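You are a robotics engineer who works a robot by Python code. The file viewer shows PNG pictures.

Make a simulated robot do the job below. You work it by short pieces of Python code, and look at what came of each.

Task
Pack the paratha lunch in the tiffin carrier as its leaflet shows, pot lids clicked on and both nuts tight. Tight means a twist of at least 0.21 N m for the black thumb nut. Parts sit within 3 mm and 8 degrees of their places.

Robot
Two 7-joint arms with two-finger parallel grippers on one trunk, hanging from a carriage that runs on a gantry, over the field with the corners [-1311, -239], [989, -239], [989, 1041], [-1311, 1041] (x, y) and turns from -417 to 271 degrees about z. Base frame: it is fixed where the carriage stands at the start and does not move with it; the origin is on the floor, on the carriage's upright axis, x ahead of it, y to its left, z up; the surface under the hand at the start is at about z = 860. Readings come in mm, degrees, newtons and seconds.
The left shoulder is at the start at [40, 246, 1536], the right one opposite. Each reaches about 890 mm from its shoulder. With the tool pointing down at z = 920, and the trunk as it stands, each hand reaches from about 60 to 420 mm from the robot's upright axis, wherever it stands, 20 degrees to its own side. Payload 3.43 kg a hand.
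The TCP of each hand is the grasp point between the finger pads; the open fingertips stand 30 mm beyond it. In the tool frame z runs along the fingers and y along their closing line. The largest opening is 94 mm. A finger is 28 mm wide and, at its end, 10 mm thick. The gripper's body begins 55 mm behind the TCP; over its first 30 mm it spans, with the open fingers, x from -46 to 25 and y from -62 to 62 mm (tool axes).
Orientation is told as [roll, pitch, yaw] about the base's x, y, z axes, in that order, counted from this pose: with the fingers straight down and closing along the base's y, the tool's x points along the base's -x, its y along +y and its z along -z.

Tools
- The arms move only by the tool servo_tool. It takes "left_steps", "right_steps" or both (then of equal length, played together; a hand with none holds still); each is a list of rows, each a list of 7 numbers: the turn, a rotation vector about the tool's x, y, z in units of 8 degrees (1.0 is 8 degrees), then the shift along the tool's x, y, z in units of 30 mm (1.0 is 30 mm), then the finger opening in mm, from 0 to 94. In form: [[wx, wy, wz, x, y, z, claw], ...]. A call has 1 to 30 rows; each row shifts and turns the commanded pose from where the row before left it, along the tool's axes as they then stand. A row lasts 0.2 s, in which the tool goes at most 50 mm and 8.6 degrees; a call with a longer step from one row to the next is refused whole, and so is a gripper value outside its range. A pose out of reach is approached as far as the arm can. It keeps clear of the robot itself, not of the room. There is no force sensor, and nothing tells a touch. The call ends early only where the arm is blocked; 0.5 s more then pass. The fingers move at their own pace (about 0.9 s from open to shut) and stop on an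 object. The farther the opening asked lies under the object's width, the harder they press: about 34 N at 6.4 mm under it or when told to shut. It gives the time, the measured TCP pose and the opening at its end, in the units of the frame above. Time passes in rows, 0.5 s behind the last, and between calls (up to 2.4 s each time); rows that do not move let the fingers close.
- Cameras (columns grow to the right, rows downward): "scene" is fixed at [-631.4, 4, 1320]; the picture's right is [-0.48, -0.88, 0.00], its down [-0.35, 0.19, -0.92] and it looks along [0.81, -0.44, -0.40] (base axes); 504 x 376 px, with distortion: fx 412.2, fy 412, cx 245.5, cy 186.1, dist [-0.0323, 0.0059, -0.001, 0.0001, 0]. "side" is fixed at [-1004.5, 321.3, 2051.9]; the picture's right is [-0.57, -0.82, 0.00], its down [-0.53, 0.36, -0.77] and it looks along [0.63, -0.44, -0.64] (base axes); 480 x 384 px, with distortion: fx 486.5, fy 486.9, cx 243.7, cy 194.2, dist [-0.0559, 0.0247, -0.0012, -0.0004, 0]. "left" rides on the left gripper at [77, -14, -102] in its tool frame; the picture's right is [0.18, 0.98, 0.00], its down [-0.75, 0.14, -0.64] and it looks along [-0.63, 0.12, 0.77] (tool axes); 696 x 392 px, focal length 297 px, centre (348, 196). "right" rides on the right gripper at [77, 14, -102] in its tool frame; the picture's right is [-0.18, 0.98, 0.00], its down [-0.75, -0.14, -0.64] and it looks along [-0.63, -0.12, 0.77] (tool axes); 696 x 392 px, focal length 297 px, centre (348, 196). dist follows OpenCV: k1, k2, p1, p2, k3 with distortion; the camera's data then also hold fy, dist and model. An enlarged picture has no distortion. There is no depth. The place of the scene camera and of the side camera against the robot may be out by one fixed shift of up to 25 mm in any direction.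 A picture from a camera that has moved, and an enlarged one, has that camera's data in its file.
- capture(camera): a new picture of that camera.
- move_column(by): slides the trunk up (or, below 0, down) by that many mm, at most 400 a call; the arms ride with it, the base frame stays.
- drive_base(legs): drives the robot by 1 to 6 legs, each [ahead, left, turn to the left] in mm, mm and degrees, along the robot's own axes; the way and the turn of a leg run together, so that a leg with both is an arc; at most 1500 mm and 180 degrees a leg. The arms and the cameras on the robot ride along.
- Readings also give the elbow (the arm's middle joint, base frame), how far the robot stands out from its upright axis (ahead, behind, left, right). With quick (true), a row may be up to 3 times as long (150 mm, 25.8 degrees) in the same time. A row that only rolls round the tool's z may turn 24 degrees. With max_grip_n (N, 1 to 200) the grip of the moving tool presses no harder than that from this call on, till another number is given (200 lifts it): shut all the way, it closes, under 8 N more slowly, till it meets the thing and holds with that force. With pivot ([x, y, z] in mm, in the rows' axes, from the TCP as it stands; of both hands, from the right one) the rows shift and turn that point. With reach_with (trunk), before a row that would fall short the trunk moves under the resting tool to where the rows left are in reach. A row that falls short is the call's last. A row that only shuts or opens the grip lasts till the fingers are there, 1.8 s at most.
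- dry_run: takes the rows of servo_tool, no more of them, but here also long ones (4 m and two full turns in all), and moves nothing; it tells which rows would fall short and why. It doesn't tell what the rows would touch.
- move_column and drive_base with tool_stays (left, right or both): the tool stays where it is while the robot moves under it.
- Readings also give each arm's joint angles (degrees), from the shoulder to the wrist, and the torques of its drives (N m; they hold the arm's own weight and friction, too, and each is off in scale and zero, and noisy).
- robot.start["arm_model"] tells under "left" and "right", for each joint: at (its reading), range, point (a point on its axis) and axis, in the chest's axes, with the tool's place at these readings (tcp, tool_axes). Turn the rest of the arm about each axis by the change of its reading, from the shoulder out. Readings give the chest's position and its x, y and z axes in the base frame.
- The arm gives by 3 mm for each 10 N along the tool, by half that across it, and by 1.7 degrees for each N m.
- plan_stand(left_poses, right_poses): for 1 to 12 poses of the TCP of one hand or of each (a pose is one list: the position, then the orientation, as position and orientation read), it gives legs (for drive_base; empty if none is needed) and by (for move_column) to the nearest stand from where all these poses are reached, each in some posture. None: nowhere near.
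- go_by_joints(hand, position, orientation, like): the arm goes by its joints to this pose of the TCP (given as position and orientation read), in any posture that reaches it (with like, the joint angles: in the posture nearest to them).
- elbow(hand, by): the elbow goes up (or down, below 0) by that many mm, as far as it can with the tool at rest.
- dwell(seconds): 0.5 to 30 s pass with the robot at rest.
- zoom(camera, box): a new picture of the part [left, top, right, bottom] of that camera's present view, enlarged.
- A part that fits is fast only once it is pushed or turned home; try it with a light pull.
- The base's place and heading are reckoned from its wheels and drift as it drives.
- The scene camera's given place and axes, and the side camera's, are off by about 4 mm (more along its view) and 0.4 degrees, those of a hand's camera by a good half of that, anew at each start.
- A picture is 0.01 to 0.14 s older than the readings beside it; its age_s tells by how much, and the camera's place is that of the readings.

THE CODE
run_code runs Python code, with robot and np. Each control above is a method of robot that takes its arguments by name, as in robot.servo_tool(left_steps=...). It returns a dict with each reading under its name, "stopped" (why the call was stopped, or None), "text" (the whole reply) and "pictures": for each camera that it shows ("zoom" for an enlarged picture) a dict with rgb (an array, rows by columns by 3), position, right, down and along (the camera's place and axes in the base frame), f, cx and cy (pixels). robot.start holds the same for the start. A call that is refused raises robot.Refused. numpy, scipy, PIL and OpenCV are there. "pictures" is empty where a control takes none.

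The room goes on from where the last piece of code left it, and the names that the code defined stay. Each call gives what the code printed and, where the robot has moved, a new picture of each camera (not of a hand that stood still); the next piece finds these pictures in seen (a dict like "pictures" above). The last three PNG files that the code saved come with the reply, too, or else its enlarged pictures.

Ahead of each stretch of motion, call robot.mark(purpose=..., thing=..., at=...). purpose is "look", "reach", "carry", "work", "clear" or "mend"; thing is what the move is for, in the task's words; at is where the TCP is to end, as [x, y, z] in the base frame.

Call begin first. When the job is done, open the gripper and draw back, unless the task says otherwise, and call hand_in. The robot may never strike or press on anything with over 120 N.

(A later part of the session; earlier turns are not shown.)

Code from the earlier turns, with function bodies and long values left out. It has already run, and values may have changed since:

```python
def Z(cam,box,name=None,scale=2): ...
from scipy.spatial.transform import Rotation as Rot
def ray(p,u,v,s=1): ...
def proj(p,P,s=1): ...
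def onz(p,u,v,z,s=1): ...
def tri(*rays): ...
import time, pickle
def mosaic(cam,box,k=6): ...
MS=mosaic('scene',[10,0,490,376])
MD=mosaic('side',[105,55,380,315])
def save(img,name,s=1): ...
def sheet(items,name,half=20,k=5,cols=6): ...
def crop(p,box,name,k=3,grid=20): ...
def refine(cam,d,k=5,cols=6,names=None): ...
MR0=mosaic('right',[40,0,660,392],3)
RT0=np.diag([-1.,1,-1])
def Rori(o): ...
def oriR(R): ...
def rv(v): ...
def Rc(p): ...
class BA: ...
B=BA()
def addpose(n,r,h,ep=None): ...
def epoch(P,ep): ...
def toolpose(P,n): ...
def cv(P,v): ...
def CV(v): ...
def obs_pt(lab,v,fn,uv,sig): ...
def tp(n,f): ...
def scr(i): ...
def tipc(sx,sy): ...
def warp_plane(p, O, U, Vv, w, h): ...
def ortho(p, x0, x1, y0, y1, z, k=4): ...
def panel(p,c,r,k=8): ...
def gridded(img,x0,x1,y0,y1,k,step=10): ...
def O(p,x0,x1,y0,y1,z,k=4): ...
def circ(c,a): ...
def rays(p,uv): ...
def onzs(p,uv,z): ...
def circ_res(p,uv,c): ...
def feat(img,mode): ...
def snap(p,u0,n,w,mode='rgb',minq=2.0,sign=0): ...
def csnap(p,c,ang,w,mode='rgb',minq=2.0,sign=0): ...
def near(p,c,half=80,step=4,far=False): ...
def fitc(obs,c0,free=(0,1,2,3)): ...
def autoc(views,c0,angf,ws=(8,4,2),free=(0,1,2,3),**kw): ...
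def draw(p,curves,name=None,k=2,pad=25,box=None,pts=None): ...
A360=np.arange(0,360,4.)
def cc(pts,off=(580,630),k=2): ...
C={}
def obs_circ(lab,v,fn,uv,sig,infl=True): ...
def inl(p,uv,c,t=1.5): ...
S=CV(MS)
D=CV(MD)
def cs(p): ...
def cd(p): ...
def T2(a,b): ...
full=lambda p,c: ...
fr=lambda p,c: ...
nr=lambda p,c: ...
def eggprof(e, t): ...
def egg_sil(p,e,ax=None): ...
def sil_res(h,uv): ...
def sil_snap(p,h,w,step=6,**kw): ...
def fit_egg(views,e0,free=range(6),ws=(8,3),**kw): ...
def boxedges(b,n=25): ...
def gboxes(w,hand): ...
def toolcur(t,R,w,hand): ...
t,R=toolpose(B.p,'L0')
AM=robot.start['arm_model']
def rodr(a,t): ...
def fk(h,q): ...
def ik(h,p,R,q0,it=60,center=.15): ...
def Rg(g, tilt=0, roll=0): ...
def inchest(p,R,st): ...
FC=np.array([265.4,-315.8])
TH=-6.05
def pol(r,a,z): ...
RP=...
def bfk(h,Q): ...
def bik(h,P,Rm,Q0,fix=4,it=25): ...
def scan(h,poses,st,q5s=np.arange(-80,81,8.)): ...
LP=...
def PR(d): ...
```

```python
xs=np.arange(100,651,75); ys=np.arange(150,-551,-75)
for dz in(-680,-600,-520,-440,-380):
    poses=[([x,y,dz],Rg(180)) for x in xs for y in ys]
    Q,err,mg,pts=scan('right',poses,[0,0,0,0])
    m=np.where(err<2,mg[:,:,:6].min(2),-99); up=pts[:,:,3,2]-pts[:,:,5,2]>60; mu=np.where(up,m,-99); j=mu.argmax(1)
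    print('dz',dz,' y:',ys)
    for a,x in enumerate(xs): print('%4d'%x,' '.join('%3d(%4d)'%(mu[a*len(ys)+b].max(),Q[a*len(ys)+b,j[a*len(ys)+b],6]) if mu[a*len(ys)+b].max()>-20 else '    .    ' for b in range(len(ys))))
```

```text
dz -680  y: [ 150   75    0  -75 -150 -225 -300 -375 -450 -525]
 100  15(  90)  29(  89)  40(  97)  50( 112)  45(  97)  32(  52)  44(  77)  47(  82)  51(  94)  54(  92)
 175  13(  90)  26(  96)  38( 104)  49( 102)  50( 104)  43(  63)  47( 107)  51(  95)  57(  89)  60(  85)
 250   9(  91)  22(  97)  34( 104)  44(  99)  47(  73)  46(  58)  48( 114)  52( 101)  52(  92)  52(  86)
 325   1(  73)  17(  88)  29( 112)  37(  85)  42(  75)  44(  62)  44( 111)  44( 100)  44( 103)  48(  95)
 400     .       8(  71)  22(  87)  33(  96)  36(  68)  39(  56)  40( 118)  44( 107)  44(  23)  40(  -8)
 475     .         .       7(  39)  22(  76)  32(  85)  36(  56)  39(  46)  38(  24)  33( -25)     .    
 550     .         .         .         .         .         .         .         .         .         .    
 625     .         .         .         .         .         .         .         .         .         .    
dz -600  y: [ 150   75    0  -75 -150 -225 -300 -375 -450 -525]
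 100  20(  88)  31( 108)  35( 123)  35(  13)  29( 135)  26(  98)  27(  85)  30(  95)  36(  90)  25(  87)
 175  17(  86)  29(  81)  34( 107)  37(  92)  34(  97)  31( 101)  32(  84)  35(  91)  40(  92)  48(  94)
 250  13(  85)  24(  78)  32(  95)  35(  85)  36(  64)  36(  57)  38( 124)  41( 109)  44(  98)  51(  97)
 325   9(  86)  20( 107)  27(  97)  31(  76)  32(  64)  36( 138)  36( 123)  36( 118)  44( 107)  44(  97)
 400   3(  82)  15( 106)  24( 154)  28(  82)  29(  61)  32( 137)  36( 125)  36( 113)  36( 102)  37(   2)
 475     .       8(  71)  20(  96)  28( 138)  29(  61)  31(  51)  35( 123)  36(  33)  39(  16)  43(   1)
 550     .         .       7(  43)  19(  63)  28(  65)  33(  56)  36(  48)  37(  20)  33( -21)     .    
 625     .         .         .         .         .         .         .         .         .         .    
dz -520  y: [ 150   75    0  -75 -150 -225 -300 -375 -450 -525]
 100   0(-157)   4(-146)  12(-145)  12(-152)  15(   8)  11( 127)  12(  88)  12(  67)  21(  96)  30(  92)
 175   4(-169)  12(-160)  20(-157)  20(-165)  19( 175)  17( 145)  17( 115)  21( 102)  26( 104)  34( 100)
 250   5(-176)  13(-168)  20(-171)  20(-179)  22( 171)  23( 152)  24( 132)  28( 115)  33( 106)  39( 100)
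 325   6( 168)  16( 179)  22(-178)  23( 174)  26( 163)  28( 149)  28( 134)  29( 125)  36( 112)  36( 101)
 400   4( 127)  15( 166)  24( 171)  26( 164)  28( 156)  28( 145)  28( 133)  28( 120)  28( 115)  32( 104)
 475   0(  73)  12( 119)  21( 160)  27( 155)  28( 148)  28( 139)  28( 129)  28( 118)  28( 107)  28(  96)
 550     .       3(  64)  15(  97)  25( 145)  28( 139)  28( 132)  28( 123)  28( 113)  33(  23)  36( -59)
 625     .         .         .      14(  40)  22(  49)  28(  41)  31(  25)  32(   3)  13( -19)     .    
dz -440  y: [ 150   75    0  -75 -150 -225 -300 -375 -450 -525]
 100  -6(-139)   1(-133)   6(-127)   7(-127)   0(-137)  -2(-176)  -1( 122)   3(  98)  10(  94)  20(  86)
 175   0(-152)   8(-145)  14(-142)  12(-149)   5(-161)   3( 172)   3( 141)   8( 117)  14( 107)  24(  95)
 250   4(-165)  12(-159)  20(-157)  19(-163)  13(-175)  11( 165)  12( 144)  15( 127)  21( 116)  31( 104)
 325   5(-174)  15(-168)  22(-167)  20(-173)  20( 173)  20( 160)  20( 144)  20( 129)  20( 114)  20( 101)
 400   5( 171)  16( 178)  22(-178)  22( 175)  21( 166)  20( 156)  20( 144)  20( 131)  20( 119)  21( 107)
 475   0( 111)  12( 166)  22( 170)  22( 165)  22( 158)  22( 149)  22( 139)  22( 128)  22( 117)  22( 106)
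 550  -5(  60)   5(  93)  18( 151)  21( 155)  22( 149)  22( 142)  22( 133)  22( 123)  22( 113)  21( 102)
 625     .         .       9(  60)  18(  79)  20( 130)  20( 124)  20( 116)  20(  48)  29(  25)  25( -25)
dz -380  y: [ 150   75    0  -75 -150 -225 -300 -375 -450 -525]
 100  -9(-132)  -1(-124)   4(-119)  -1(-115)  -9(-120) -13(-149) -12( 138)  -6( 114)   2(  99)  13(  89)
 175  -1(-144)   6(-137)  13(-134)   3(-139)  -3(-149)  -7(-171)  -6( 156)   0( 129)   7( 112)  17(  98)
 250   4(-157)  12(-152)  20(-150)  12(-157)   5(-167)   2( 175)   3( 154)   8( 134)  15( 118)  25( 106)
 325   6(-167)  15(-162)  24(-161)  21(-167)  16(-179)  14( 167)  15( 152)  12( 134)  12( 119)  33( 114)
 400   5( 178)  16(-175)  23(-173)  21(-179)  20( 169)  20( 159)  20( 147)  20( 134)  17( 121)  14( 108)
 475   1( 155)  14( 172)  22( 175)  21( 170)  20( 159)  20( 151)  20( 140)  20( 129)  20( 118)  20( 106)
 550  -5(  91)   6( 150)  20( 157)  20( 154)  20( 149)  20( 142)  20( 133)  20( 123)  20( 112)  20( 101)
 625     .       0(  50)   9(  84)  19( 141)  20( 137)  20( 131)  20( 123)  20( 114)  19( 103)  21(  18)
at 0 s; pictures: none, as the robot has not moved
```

```python
RP={'p1':([47,-307,908],90),'p4':([-192,-307,908],270),'pl129':(pol(35,135,937),39),'pl129h':(pol(35,135,1110),39),'pl39':(pol(35,45,937),129),'pl39h':(pol(35,45,1110),129),'pl219':(pol(35,225,937),309),'pl309':(pol(35,315,937),219),
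'rack':([21,-465,935],270),'e1':([-32,-640,906],270,20),'e3':([-178,-625,906],270,20),'ep24':(pol(38,30,960),24,20),'ep144':(pol(38,150,960),144,20),'pot':([-211,-454,915],270),'hdl':([-14,-232,935],180),'hdl2':(pol(0,0,1130),174),'nut':([-206,-235,900],90),'nutA':(pol(82,0,1100),270),'nutB':(pol(82,180,1100),270)}
LP={'red':([487,-226,920],0),'green':([661,-417,950],0),'blue':([654,-226,930],0),'place':(pol(71.5,90,918),-6),'hi':(pol(71.5,90,1165),-6),'cover':([487,-464,910],0),'cov2':(pol(0,0,1120),0)}
for st in([220,-30,-90,1536],[230,-50,-80,1536],[250,-50,-85,1536],[200,-60,-75,1536],[230,-50,-80,1590]):
    print(st)
    for h,PP in(('right',RP),('left',LP)):
        Q,err,mg,pts=scan(h,PR(PP),st); out=[]
        for i,k in enumerate(PP):
            m=np.where(err[i]<2,mg[i].min(1),-99); j=m.argmax()
            out.append('%s %d(%d,%d)'%(k,m.max(),Q[i,j,6],pts[i,j,3,2]-pts[i,j,5,2]))
        print('  ',h,' '.join(out))
print(robot.plan_stand(left_poses=[list(map(float,v[0]))+list(map(float,oriR(Rg(*v[1:])))) for v in LP.values()],right_poses=[list(map(float,v[0]))+list(map(float,oriR(Rg(*v[1:])))) for k,v in RP.items() if k in('p1','p4','pl129','pl39','pl39h','pl309','e1','e3','pot','hdl2','nutA','nutB')])['text'])
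Z('side',[160,0,480,256],'a.png')
```

```text
[220, -30, -90, 1536]
   right p1 39(62,113) p4 44(-78,282) pl129 29(139,70) pl129h 20(-105,203) pl39 23(45,72) pl39h 10(161,168) pl219 26(-118,77) pl309 21(-21,89) rack 30(-125,81) e1 35(-134,188) e3 30(-70,267) ep24 32(-139,180) ep144 9(125,236) pot 36(-78,269) hdl 34(30,195) hdl2 18(117,204) nut 47(95,299) nutA 9(12,168) nutB 20(18,236)
   left red 36(24,228) green 36(16,268) blue 42(0,270) place 38(-5,99) hi 9(117,167) cover 36(34,266) cov2 20(108,237)
[230, -50, -80, 1536]
   right p1 40(72,139) p4 47(-81,302) pl129 32(138,73) pl129h 20(-93,201) pl39 30(68,70) pl39h 3(22,-104) pl219 32(-123,71) pl309 28(-19,75) rack 36(-41,259) e1 52(-85,232) e3 52(-77,279) ep24 35(-130,194) ep144 16(139,252) pot 44(-73,296) hdl 28(23,222) hdl2 22(131,238) nut 44(98,334) nutA 15(27,204) nutB 17(25,196)
   left red 37(-40,126) green 36(18,269) blue 43(5,272) place 37(-8,94) hi 13(114,204) cover 33(-37,119) cov2 20(102,204)
[250, -50, -85, 1536]
   right p1 42(63,130) p4 50(-79,308) pl129 32(133,73) pl129h 20(-98,201) pl39 30(47,69) pl39h 4(166,129) pl219 32(-128,70) pl309 28(-23,75) rack 36(-44,262) e1 49(-83,241) e3 44(-77,276) ep24 32(-132,201) ep144 15(136,255) pot 44(-74,296) hdl 30(11,204) hdl2 21(126,238) nut 47(92,323) nutA 14(24,204) nutB 17(20,197)
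   left red 36(36,228) green 36(21,267) blue 39(3,262) place 37(-2,94) hi 13(120,204) cover 35(38,266) cov2 20(107,204)
[200, -60, -75, 1536]
   right p1 39(90,152) p4 42(-76,315) pl129 32(137,72) pl129h 20(-84,235) pl39 29(57,69) pl39h 3(28,-104) pl219 32(-116,71) pl309 28(-13,75) rack 36(-36,254) e1 41(-130,145) e3 60(-78,278) ep24 37(-126,185) ep144 17(143,247) pot 46(-64,318) hdl 27(36,226) hdl2 21(137,238) nut 41(102,334) nutA 14(32,204) nutB 16(34,196)
   left red 39(-52,119) green 36(14,269) blue 44(4,281) place 37(-14,96) hi 11(108,167) cover 33(-41,125) cov2 20(97,203)
[230, -50, -80, 1590]
   right p1 51(78,195) p4 59(-80,327) pl129 35(136,127) pl129h 20(-102,195) pl39 32(83,139) pl39h 12(22,-49) pl219 36(-121,131) pl309 31(-14,142) rack 36(-127,133) e1 38(-74,280) e3 32(-70,295) ep24 29(-134,232) ep144 17(1,111) pot 47(-72,319) hdl 39(16,250) hdl2 20(121,200) nut 52(93,338) nutA 16(20,203) nutB 20(16,189)
   left red 47(-35,182) green 36(-71,128) blue 52(4,301) place 38(5,157) hi 19(108,200) cover 36(-19,207) cov2 20(95,201)
legs: None
by: None
at 0 s; pictures: scene, side, a.png
```

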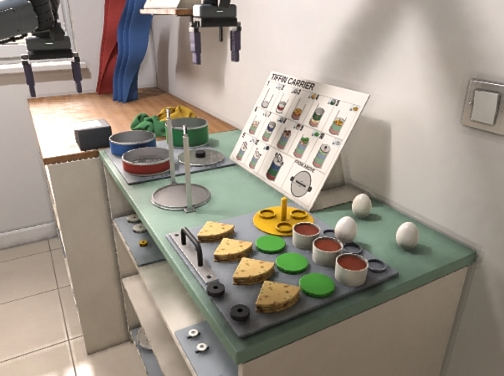

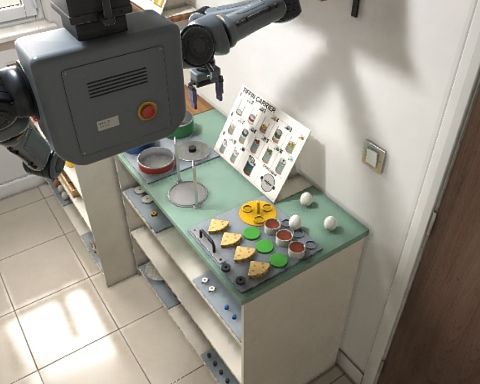

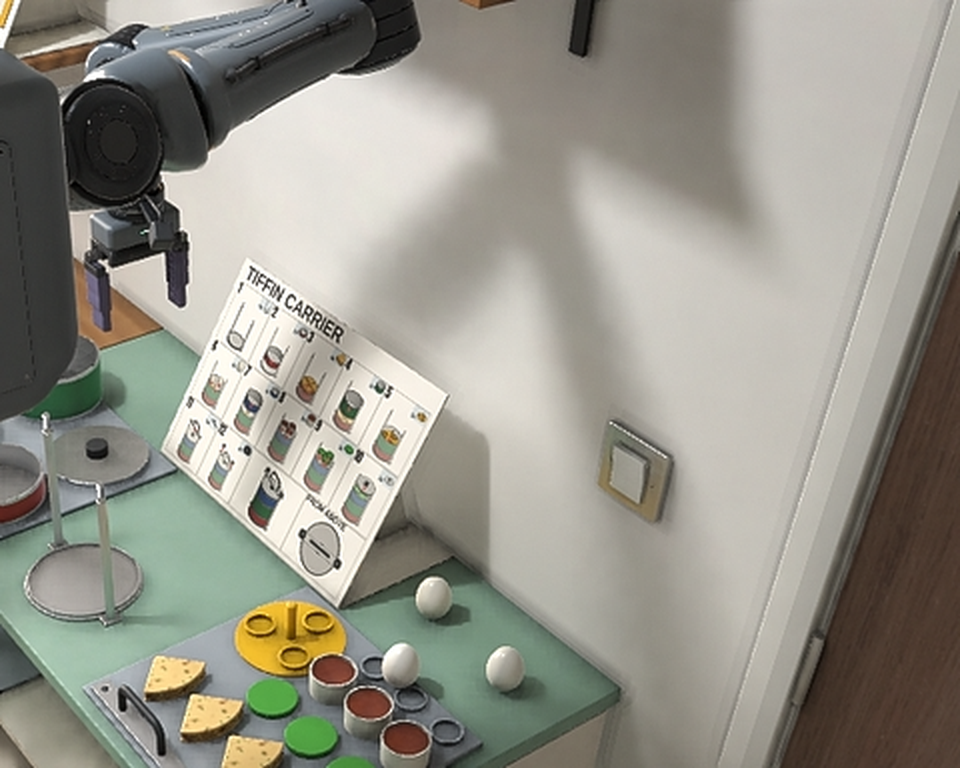

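```python
pz=Z('side',[290,0,400,88],'a.png'); 
pz['cam']='side'; q=CV(pz)
sd=robot.start['pictures']['side']; sd=dict(sd,cam='side'); qq=CV(sd)
def ony(p,u,v,y):
    o,d=ray(p,u,v); return o+d*(y-o[1])/d[1]
print('bracket bottom',ony(qq,353,18,-750))
for y in(-750,-650,-550,-500): print('corner',ony(qq,320.5,2.5,y))
def P6(v): return list(map(float,v[0]))+list(map(float,oriR(Rg(*v[1:]))))
def ps(L,R):
    kw={}
    if L: kw['left_poses']=[P6(LP[k]) for k in L]
    if R: kw['right_poses']=[P6(RP[k]) for k in R]
    r=robot.plan_stand(**kw); print(L,R,r.get('legs'),r.get('by'))
ps(list(LP),[])
ps([],['p1','p4','pl129','pl39','pl309','pl219'])
ps([],['p1','e1','e3','pot','hdl2','nutA','nutB','ep24','ep144'])
ps(['red','green','blue','place','cover','cov2'],['p1','p4','pl129','pl39','pl309','pl219','pot','hdl2','nutA','nutB'])
```

```text
bracket bottom [ -35.43 -750.   1534.51]
corner [ 108.02 -750.   1539.55]
corner [   2.65 -650.   1586.57]
corner [-102.72 -550.   1633.59]
corner [-155.4  -500.   1657.09]
['red', 'green', 'blue', 'place', 'hi', 'cover', 'cov2'] [] [[75.0, -75.0, 0.0], [0.0, 0.0, -60.0]] -300.0
[] ['p1', 'p4', 'pl129', 'pl39', 'pl309', 'pl219'] [] 0.0
[] ['p1', 'e1', 'e3', 'pot', 'hdl2', 'nutA', 'nutB', 'ep24', 'ep144'] [[0.0, -75.0, 0.0]] 0.0
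['red', 'green', 'blue', 'place', 'cover', 'cov2'] ['p1', 'p4', 'pl129', 'pl39', 'pl309', 'pl219', 'pot', 'hdl2', 'nutA', 'nutB'] [[225.0, -225.0, 0.0], [0.0, 0.0, -60.0]] 0.0
at 0 s; pictures: scene, side, a.png
```

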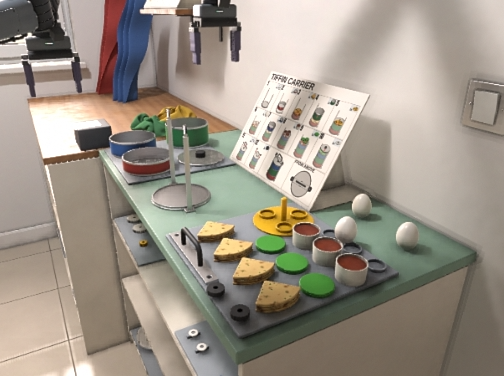

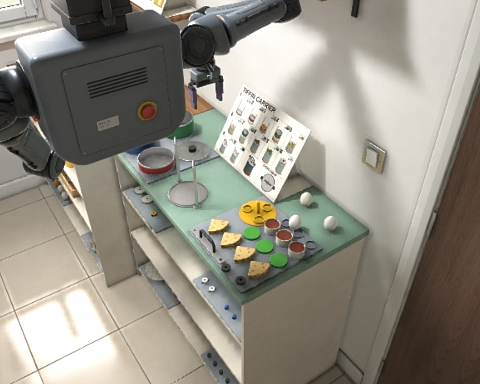

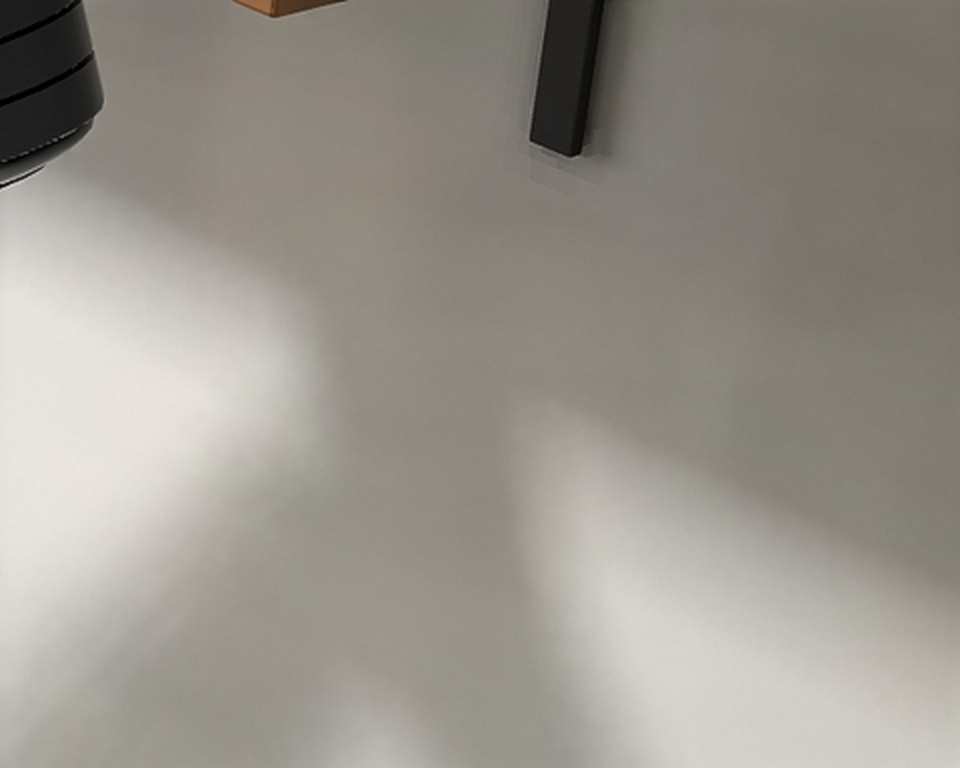

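```python
crop(MS,[760,0,1400,300],'a.png',2.5)
print('bracket2 bottom',ony(S,1252,254,-748))
pe=Z('side',[180,0,330,120],'b.png'); pe['cam']='side'; pe=CV(pe)
q0=robot.start['right_joint angles']; t,R,pts,axs=fk('right',q0); ch=np.array(robot.start['chest position'])
E=pts[3]+ch; a=axs[3]; u=np.cross(a,[1,0,0]); u/=np.linalg.norm(u); v=np.cross(a,u); an=np.radians(A360)
cur=[E+a*h+50*(np.cos(an)[:,None]*u+np.sin(an)[:,None]*v) for h in(-55,0)]
draw(pe,cur,'b.png',k=2,box=[0,0,480,384])
```

```text
bracket2 bottom [ 918.19 -748.   1179.71]
at 0 s; pictures: a.png, b.png
```

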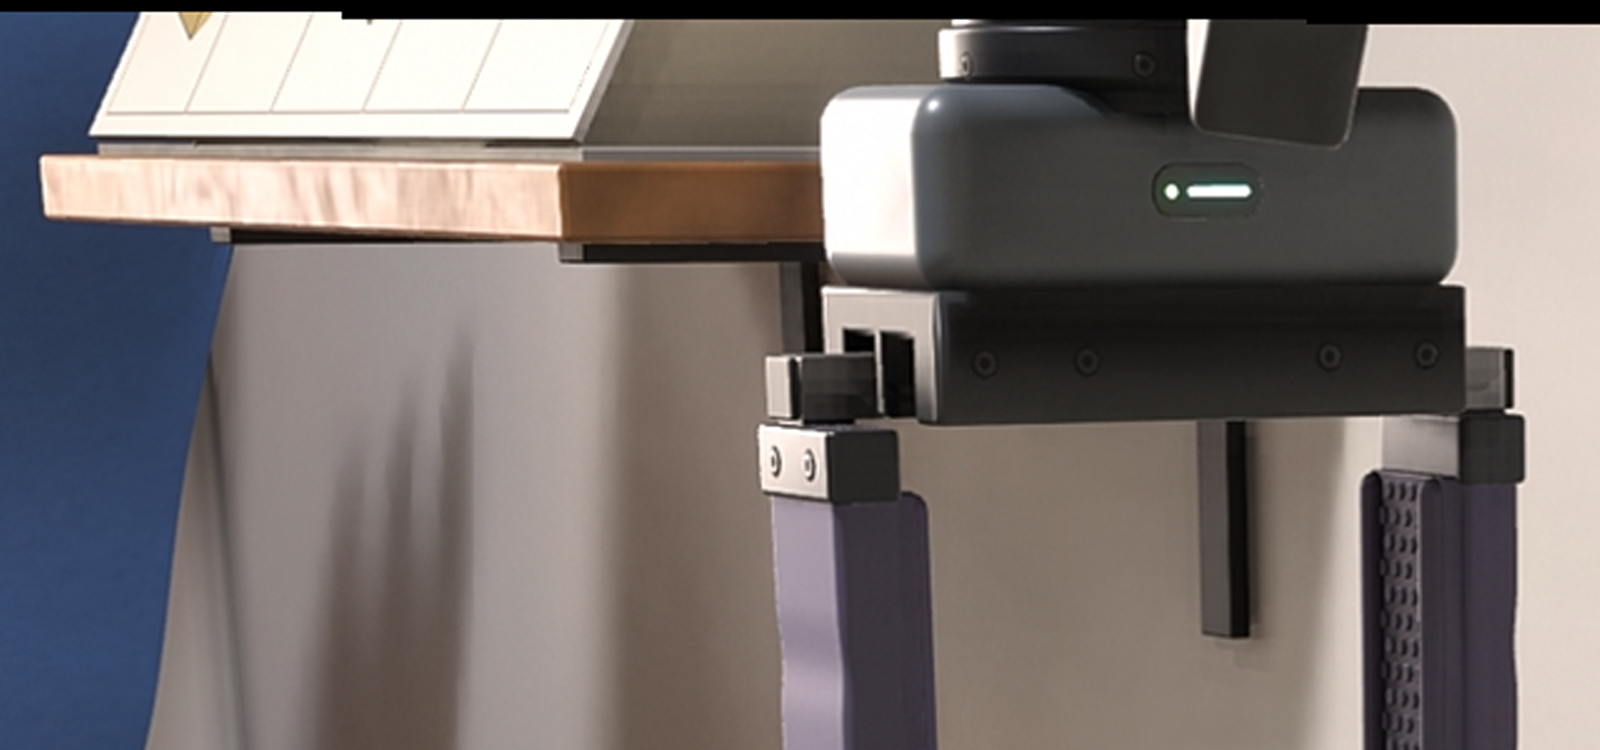

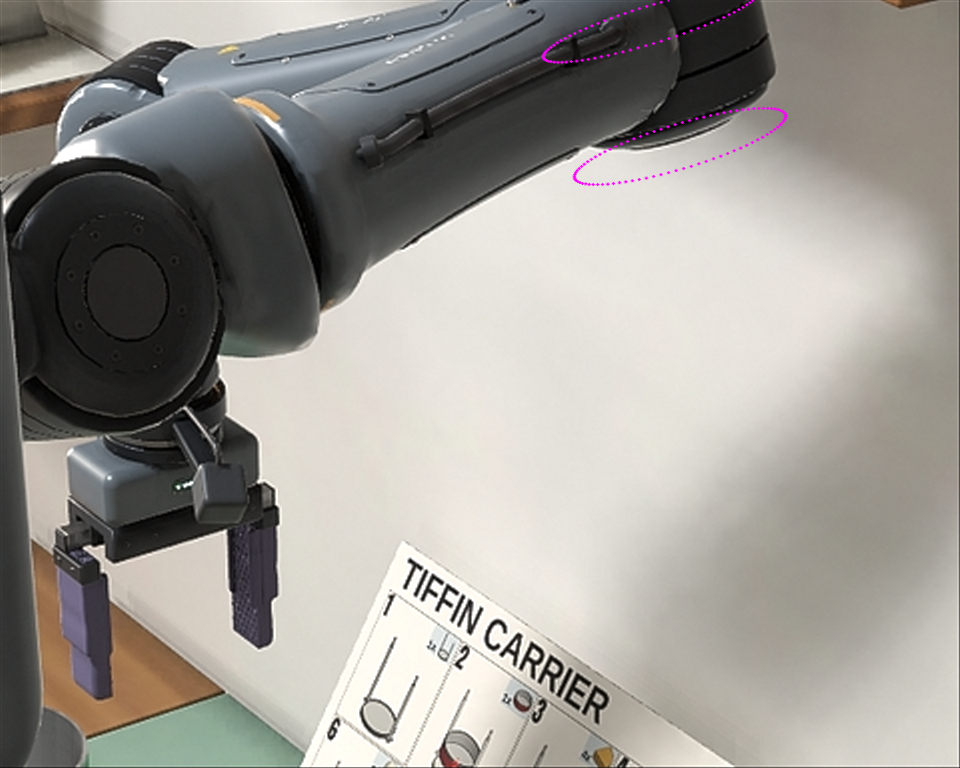

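```python
def arc_leg(cur,tgt):
    d=np.array(tgt[:2],float)-cur[:2]; th=np.radians(tgt[2]-cur[2]); a=-np.radians(cur[2])-th/2
    v=np.array([[np.cos(a),-np.sin(a)],[np.sin(a),np.cos(a)]])@d*((th/2)/np.sin(th/2) if abs(th)>1e-6 else 1)
    return [float(v[0]),float(v[1]),float(tgt[2]-cur[2])]
robot.mark(purpose='reach',thing='red tin',at=[487,-226,917])
c0=np.array(robot.start['robot x, y, heading'],float)
l1=arc_leg(c0,[245,90,-30]); l2=arc_leg(np.array([245,90,-30.]),[230,-50,-80]); print(l1,l2)
last=robot.drive_base(legs=[l1,l2]); print(last['text'])
```

```text
[216.45681084994158, 154.76048139402377, -30.0] [109.51988131686356, -95.59248118614012, -50.0]
time_s: 4.2
left_position: [235.7, -508.2, 1143.5]
left_orientation: [0.0, 0.0, -79.9]
left_width: 93.7
left_joint angles: [25.3, -12.6, -45.3, 81.2, 28.8, -110.0, 18.5]
left_joint torques: [15.13, -9.85, 1.67, 9.26, -0.04, 0.03, -0.23]
left_elbow: [417.7, -214.1, 1252.6]
right_position: [-151.5, -441.8, 1208.5]
right_orientation: [0.1, 0.0, -80.0]
right_width: 94.0
right_joint angles: [-23.4, 98.3, 5.6, 122.6, -70.8, -3.0, 124.3]
right_joint torques: [8.51, 14.23, 9.74, -0.2, -0.02, 0.12, 0.08]
right_elbow: [-321.5, -236.3, 1569.9]
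trunk travel left (down, up): [-689.0, 92.0]
robot x, y, heading: [231.2, -42.4, -80.1]
stands out: [505.0, 94.0, 315.0, 656.0]
chest position: [233.9, -45.9, 1535.8]
chest axes: [[0.1752, -0.9845, -0.0001], [0.9845, 0.1752, 0.0003], [-0.0003, -0.0001, 1.0]]
at 4 s; pictures: scene, right, left, side
```

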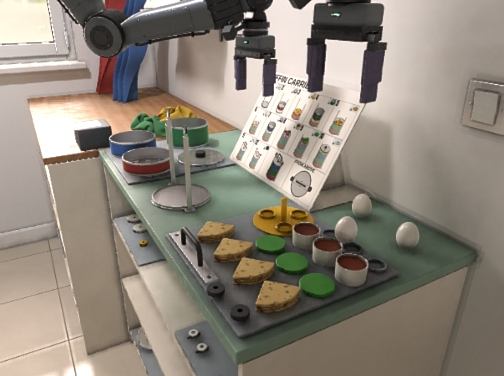

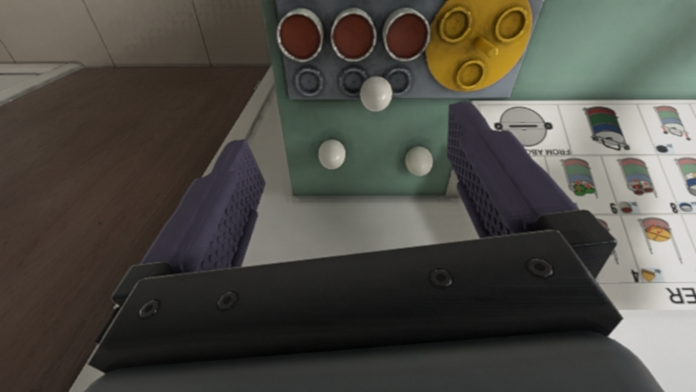

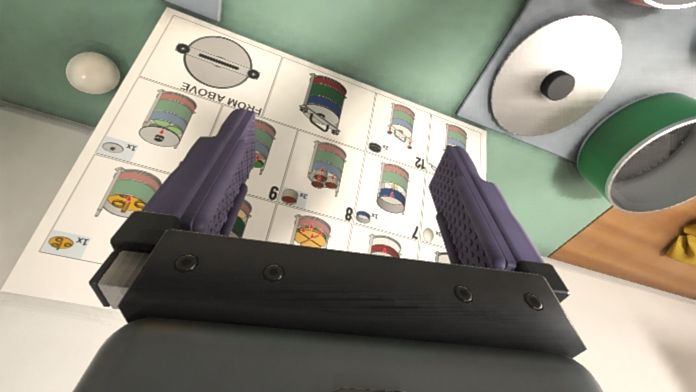

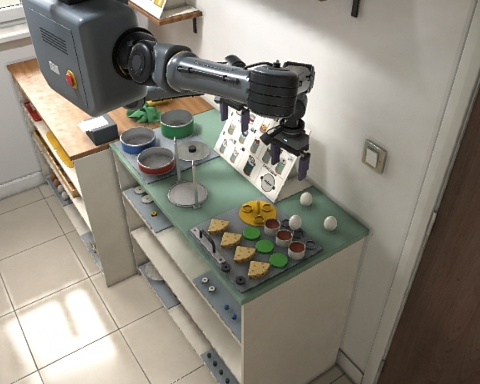

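```python
MR1=mosaic('right',[232,0,696,261],3); ML1=mosaic('left',[0,0,696,261],3)
MS1=mosaic('scene',[225,0,395,110]); MD1=mosaic('side',[110,100,325,185])
B.add('E1',[0,0,0],[10,10,1])
addpose('R1',last,'right','E1'); addpose('L1',last,'left','E1'); MR1['pose']='R1'; ML1['pose']='L1'
for n in('R0','L0','R1','L1'): B.pri['e_'+n]=(np.zeros(6),np.array([.06,.06,.06,.6,.6,.6]))
cur=[circ(C[k],A360) for k in('pot1','pot2','pot3','rack','rg1','rg2','rg3')]
draw(CV(MR1),cur,'a.png',k=1.3,box=[0,0,1300,700])
draw(CV(ML1),[circ(C['cover'],A360),circ(C['knob'],A360),circ([*B.p['green'],73.2],A360),np.array([B.p[k] for k in('lfBL','lfBR','lfTR','t1b')])],'b.png',k=.9,box=[0,0,2080,780])
def scrpts(n): 
    return np.array([tp(n,scr(i))(B.p) for i in range(4)]+[tp(n,tipc(a,b))(B.p) for a in(1,-1) for b in(1,-1)])
draw(CV(MS1),[scrpts('R1'),scrpts('L1')],'c.png',k=1.6,box=[0,0,1000,650])
```

```text
at 4 s; pictures: a.png, b.png, c.png
```

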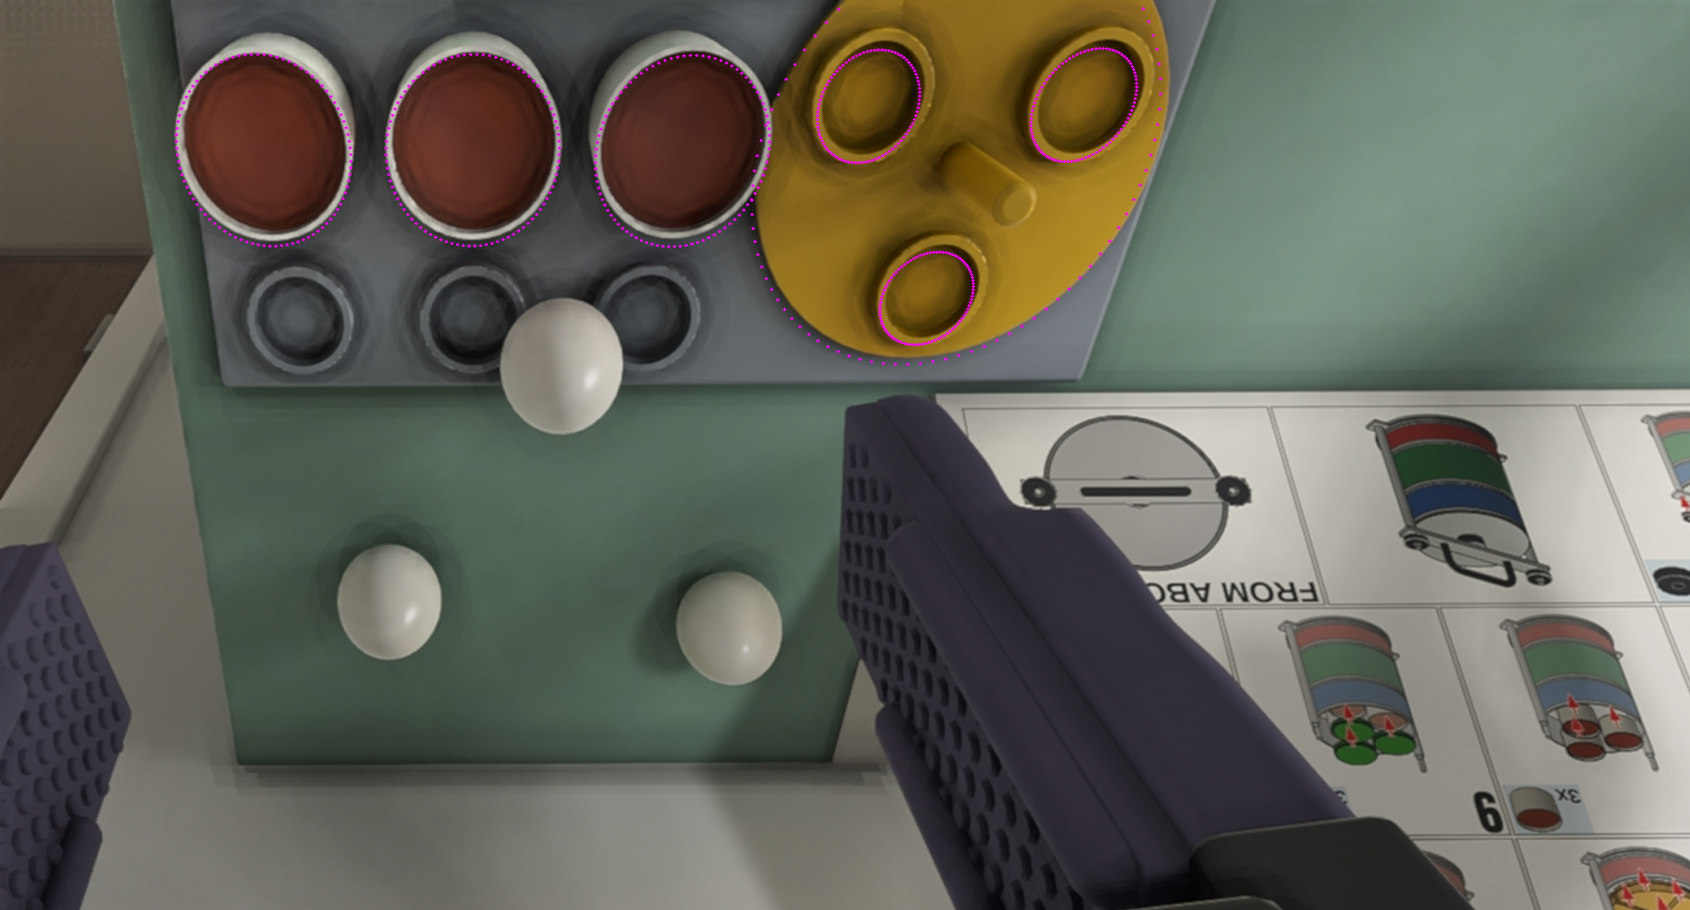

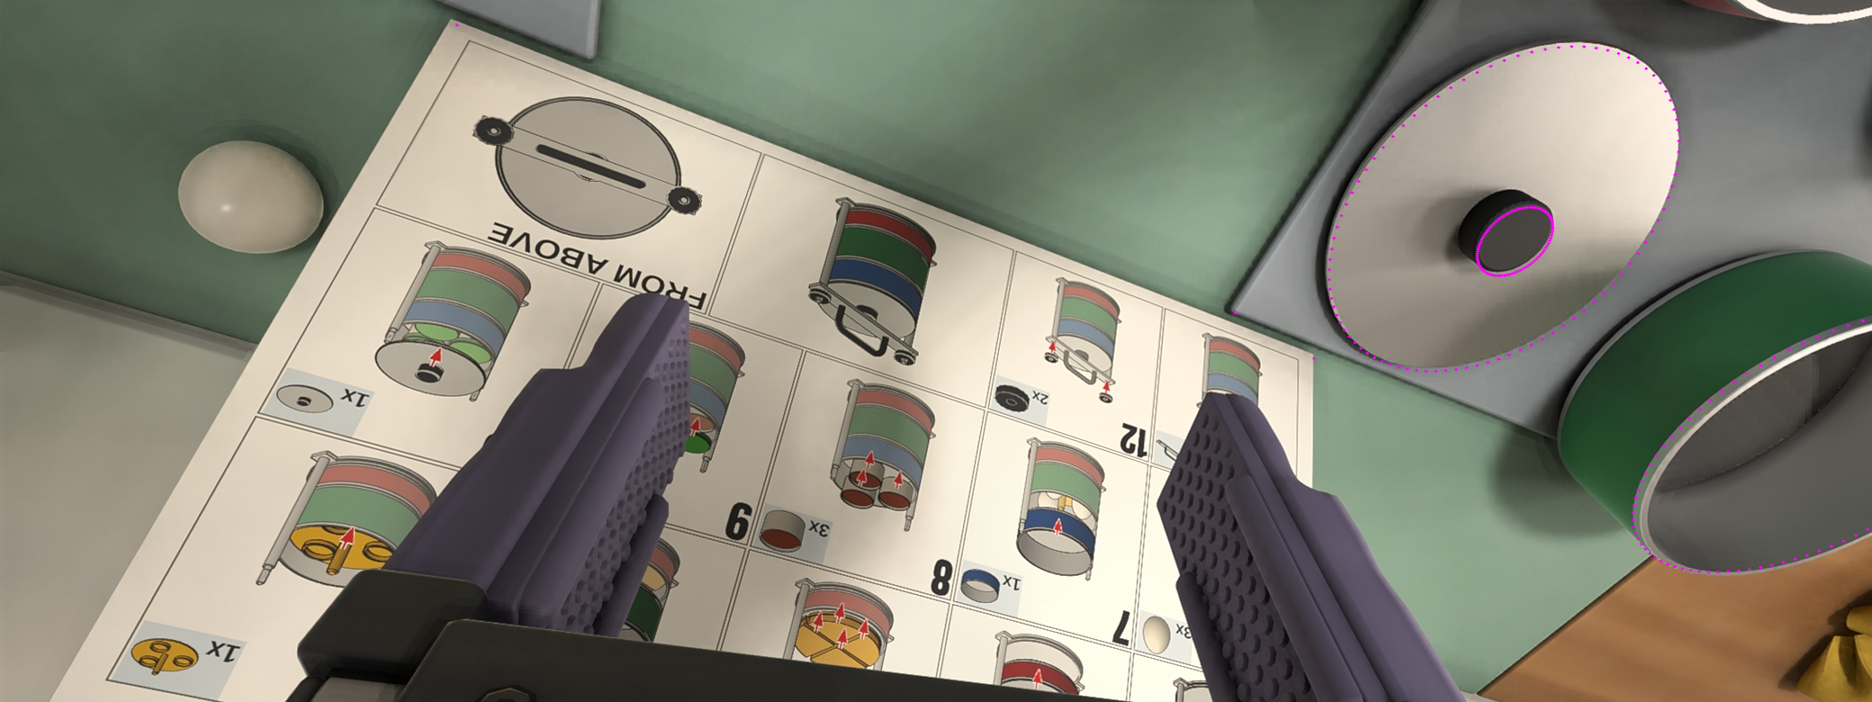

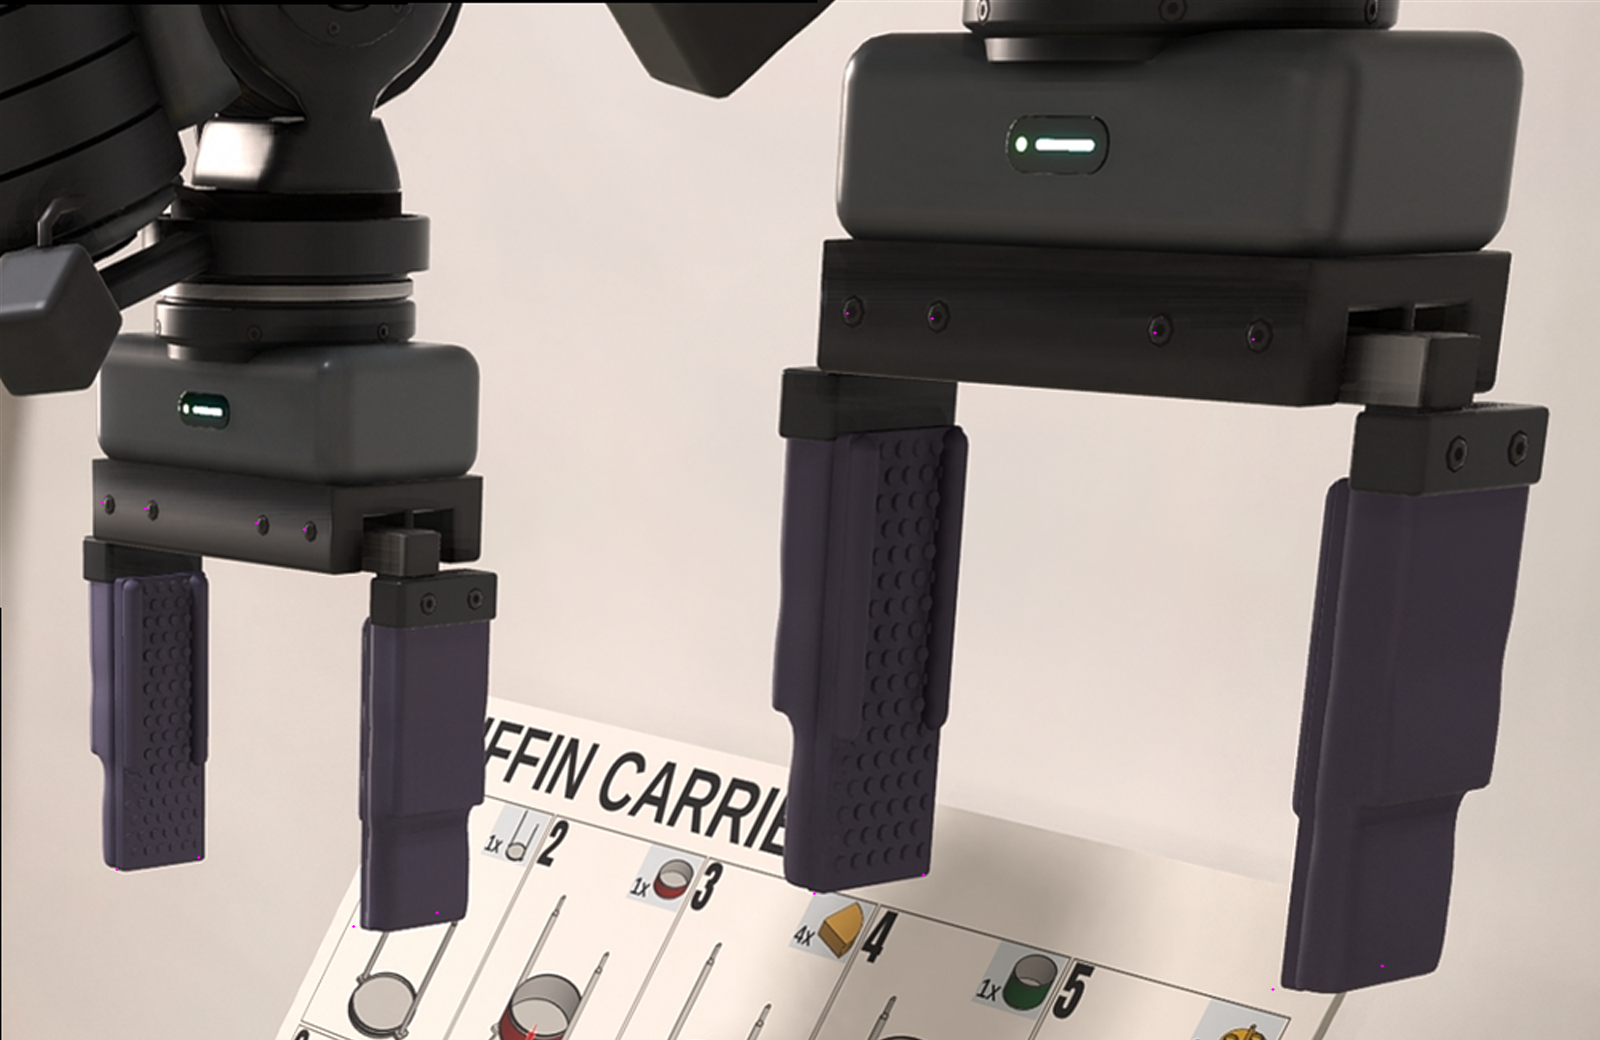

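```python
B.res=[r for r in B.res if not r[0].startswith('knob')]
for i,uv in zip((3,2,1,0),[(853,312),(938,316),(1160,329),(1259,335)]): obs_pt('sR1s',MS1,tp('R1',scr(i)),np.array(uv)/1.6,.8)
for i,uv in zip((3,2,1,0),[(108,504),(152,510),(262,524),(310,531)]): obs_pt('sL1s',MS1,tp('L1',scr(i)),np.array(uv)/1.6,.7)
obs_pt('postR1',MR1,lambda P:P['post'],np.array([1013,204])/1.3,1)
obs_pt('lfBR_R1',MR1,lambda P:P['lfBR'],np.array([936,394])/1.3,1)
obs_pt('lfBR_L1',ML1,lambda P:P['lfBR'],np.array([451,19])/.9,1)
obs_pt('lfBL_L1',ML1,lambda P:P['lfBL'],np.array([1313,354])/.9,1)
def addcirc(lab,v,fn,ang,w=4,sig=.5,minn=8,**kw):
    p=CV(v); c0=np.array(fn(B.p),float); c=c0.copy()
    for ww in(w,2):
        uv=csnap(p,c,ang(p,c),ww,**kw)
        if len(uv)<minn: print(lab,'few'); return
        c,e=fitc([(p,uv)],c,(0,1))
    uv=inl(p,uv,c,.8)
    if len(uv)>=minn: obs_circ(lab,v,fn,uv,sig)
    return len(uv),np.round(c[:2]-c0[:2],1)
B.add('potzr',[901.2,25.9])
for n in('pot1','pot2','pot3'):
    B.add(n,C[n+'i'][:2])
    for v in(MS,MD,MR1): print(n,addcirc(n+v['cam'],v,lambda P,n=n:[*P[n],*P['potzr']],full,w=3 if v is not MR1 else 7,sign=1))
B.add('rackzr',[871.5,67.6])
for v in(MS,MD,MR1): print('rack',addcirc('rack'+v['cam'],v,lambda P:[*P['post'][:2],*P['rackzr']],fr,w=3 if v is not MR1 else 8,mode='chroma'))
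B.p['knob']=C['knob'][:3].copy(); B.add('knobr',15.1); B.add('coverzr',[875.7,72.6])
for v in(MS,MD,MR0,ML1): print('knob',addcirc('knob'+v['cam'],v,lambda P:[*P['knob'],P['knobr'][0]],fr,w=4,sign=1))
for v in(MS,MD,MR0,ML1): print('cover',addcirc('cover'+v['cam'],v,lambda P:[*P['knob'][:2],*P['coverzr']],fr,w=4,sig=1))
for n,vs in(('green',(ML1,MD1)),('blue',(MD1,))):
    for v in vs:
        for lab,fn in(('bt',lambda P,n=n:[*P[n],P['Rt'][0]]),('bb',lambda P,n=n:[*P[n][:2],P['zbb'][0],P['Rt'][0]])):
            print(n,lab,addcirc(n+lab+'1',v,fn,lambda p,c:near(p,c,65),w=6,mode='chroma',minq=6))
t0=time.time(); print(B.solve(),time.time()-t0); B.report(1.2)
for k in ['E1','shift','scene','side','left','right','e_R0','e_L0','e_R1','e_L1','rodN','rodF','knob','ztray','red','green','blue','nut1','post','pot1','pot3','potzr','rackzr','tab1']: print(k,B.p[k],B.sd[k])
```

```text
pot1 (90, array([-0.,  0.]))
pot1 (87, array([-0., -0.]))
pot1 (79, array([0.6, 2.3]))
pot2 (89, array([ 0.1, -0.1]))
pot2 (86, array([ 0.1, -0. ]))
pot2 (72, array([0.5, 2. ]))
pot3 (89, array([ 0.1, -0.1]))
pot3 (86, array([ 0.1, -0.1]))
pot3 (68, array([0.3, 1.7]))
rack (38, array([-0.2, -0.1]))
rack (46, array([-0.3, -0.4]))
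rack (37, array([1.5, 2.3]))
knob (46, array([-0.4, -0. ]))
knob (46, array([ 0.2, -0.3]))
knob (40, array([0.2, 0.4]))
knob (33, array([-1.5,  1.3]))
cover (38, array([-0.4,  0.1]))
cover (31, array([-0.1, -0.3]))
cover (42, array([-0.2,  0.2]))
cover (43, array([-2.1,  1.3]))
green bt (27, array([-1.6,  1. ]))
green bb (33, array([-1.7,  1. ]))
green bt (33, array([ 0.3, -0.2]))
green bb (31, array([ 0.2, -0.4]))
blue bt (33, array([ 0.1, -0.1]))
blue bb (16, array([0.1, 0.1]))
74.54486998479526 15.311829805374146
lfBLscene 2 1.27 | tL 2 1.3 | 
E1 [ 1.45 -1.83 -0.11] [0.97 0.85 0.07]
shift [-13.54  -5.29 -11.8 ] [4.02 3.62 3.37]
scene [ 0.05  0.29  0.02  2.24  1.35 -2.17] [0.02 0.08 0.04 2.83 2.89 4.04]
side [-0.01  0.01 -0.3  -1.49 -0.34  1.07] [0.04 0.07 0.05 2.86 2.88 4.13]
left [ 0.15  0.11 -0.18 -3.29 -2.36 -1.49] [0.06 0.06 0.06 0.14 0.37 0.56]
right [-0.29  0.34 -0.13 -1.68 -0.56  3.36] [0.06 0.07 0.06 0.14 0.37 0.55]
e_R0 [ 0.03 -0.05  0.06 -0.22  0.47 -0.11] [0.05 0.05 0.05 0.51 0.52 0.33]
e_L0 [-0.06 -0.06 -0.04  0.24 -0.46  0.49] [0.05 0.05 0.05 0.51 0.52 0.37]
e_R1 [ 0.02  0.09 -0.07 -0.22 -0.04  0.1 ] [0.05 0.05 0.05 0.53 0.51 0.35]
e_L1 [ 0.07 -0.08  0.06  0.22  0.04 -0.46] [0.05 0.05 0.05 0.53 0.51 0.33]
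rodN [ 184.4  -307.08 1070.13] [0.98 0.63 0.7 ]
rodF [ 346.72 -324.35 1070.1 ] [0.59 0.49 0.69]
knob [ 487.88 -463.79  892.03] [0.69 0.64 0.8 ]
ztray [866.63] [1.17]
red [ 488.01 -297.48  904.01] [0.61 0.5  0.78]
green [ 662.2  -488.7   935.94] [0.86 0.76 0.75]
blue [ 654.12 -297.47  915.87] [0.8  0.6  0.78]
nut1 [-137.18 -225.8   881.72] [1.51 1.   1.35]
post [  21.54 -464.93  925.99] [0.91 0.79 0.85]
pot1 [ -78.2  -452.95] [0.96 0.85]
pot3 [-210.35 -452.84] [1.12 0.98]
potzr [901.92  25.84] [0.86 0.06]
rackzr [871.75  67.65] [0.87 0.18]
tab1 [-257.73 -202.63  858.24] [2.43 1.55 2.65]
at 4 s; pictures: none, as the robot has not moved
```

```python
S=CV(MS); D=CV(MD)
ML1b=mosaic('left',[270,125,430,255],6); ML1b['pose']='L1'
MR1b=mosaic('right',[550,145,696,255],6); MR1b['pose']='R1'
TL,TR,BL=B.p['lfTL'],B.p['lfTR'],B.p['lfBL']
U=(TR-TL); U/=np.linalg.norm(U); Vv=(BL-TL)/np.linalg.norm(BL-TL)
def pan(p,u0,v0,w,h,k=16): return warp_plane(p,TL+U*u0+Vv*v0,U/k,Vv/k,w*k,h*k)
save(np.hstack([pan(CV(ML1b),184,50,52,68),pan(CV(MR1b),184,50,52,68)]),'a.png')
save(np.hstack([pan(CV(ML1b),184,138,52,68),pan(CV(MR1b),264,138,52,68)]),'b.png')
```

```text
at 4 s; pictures: a.png, b.png
```

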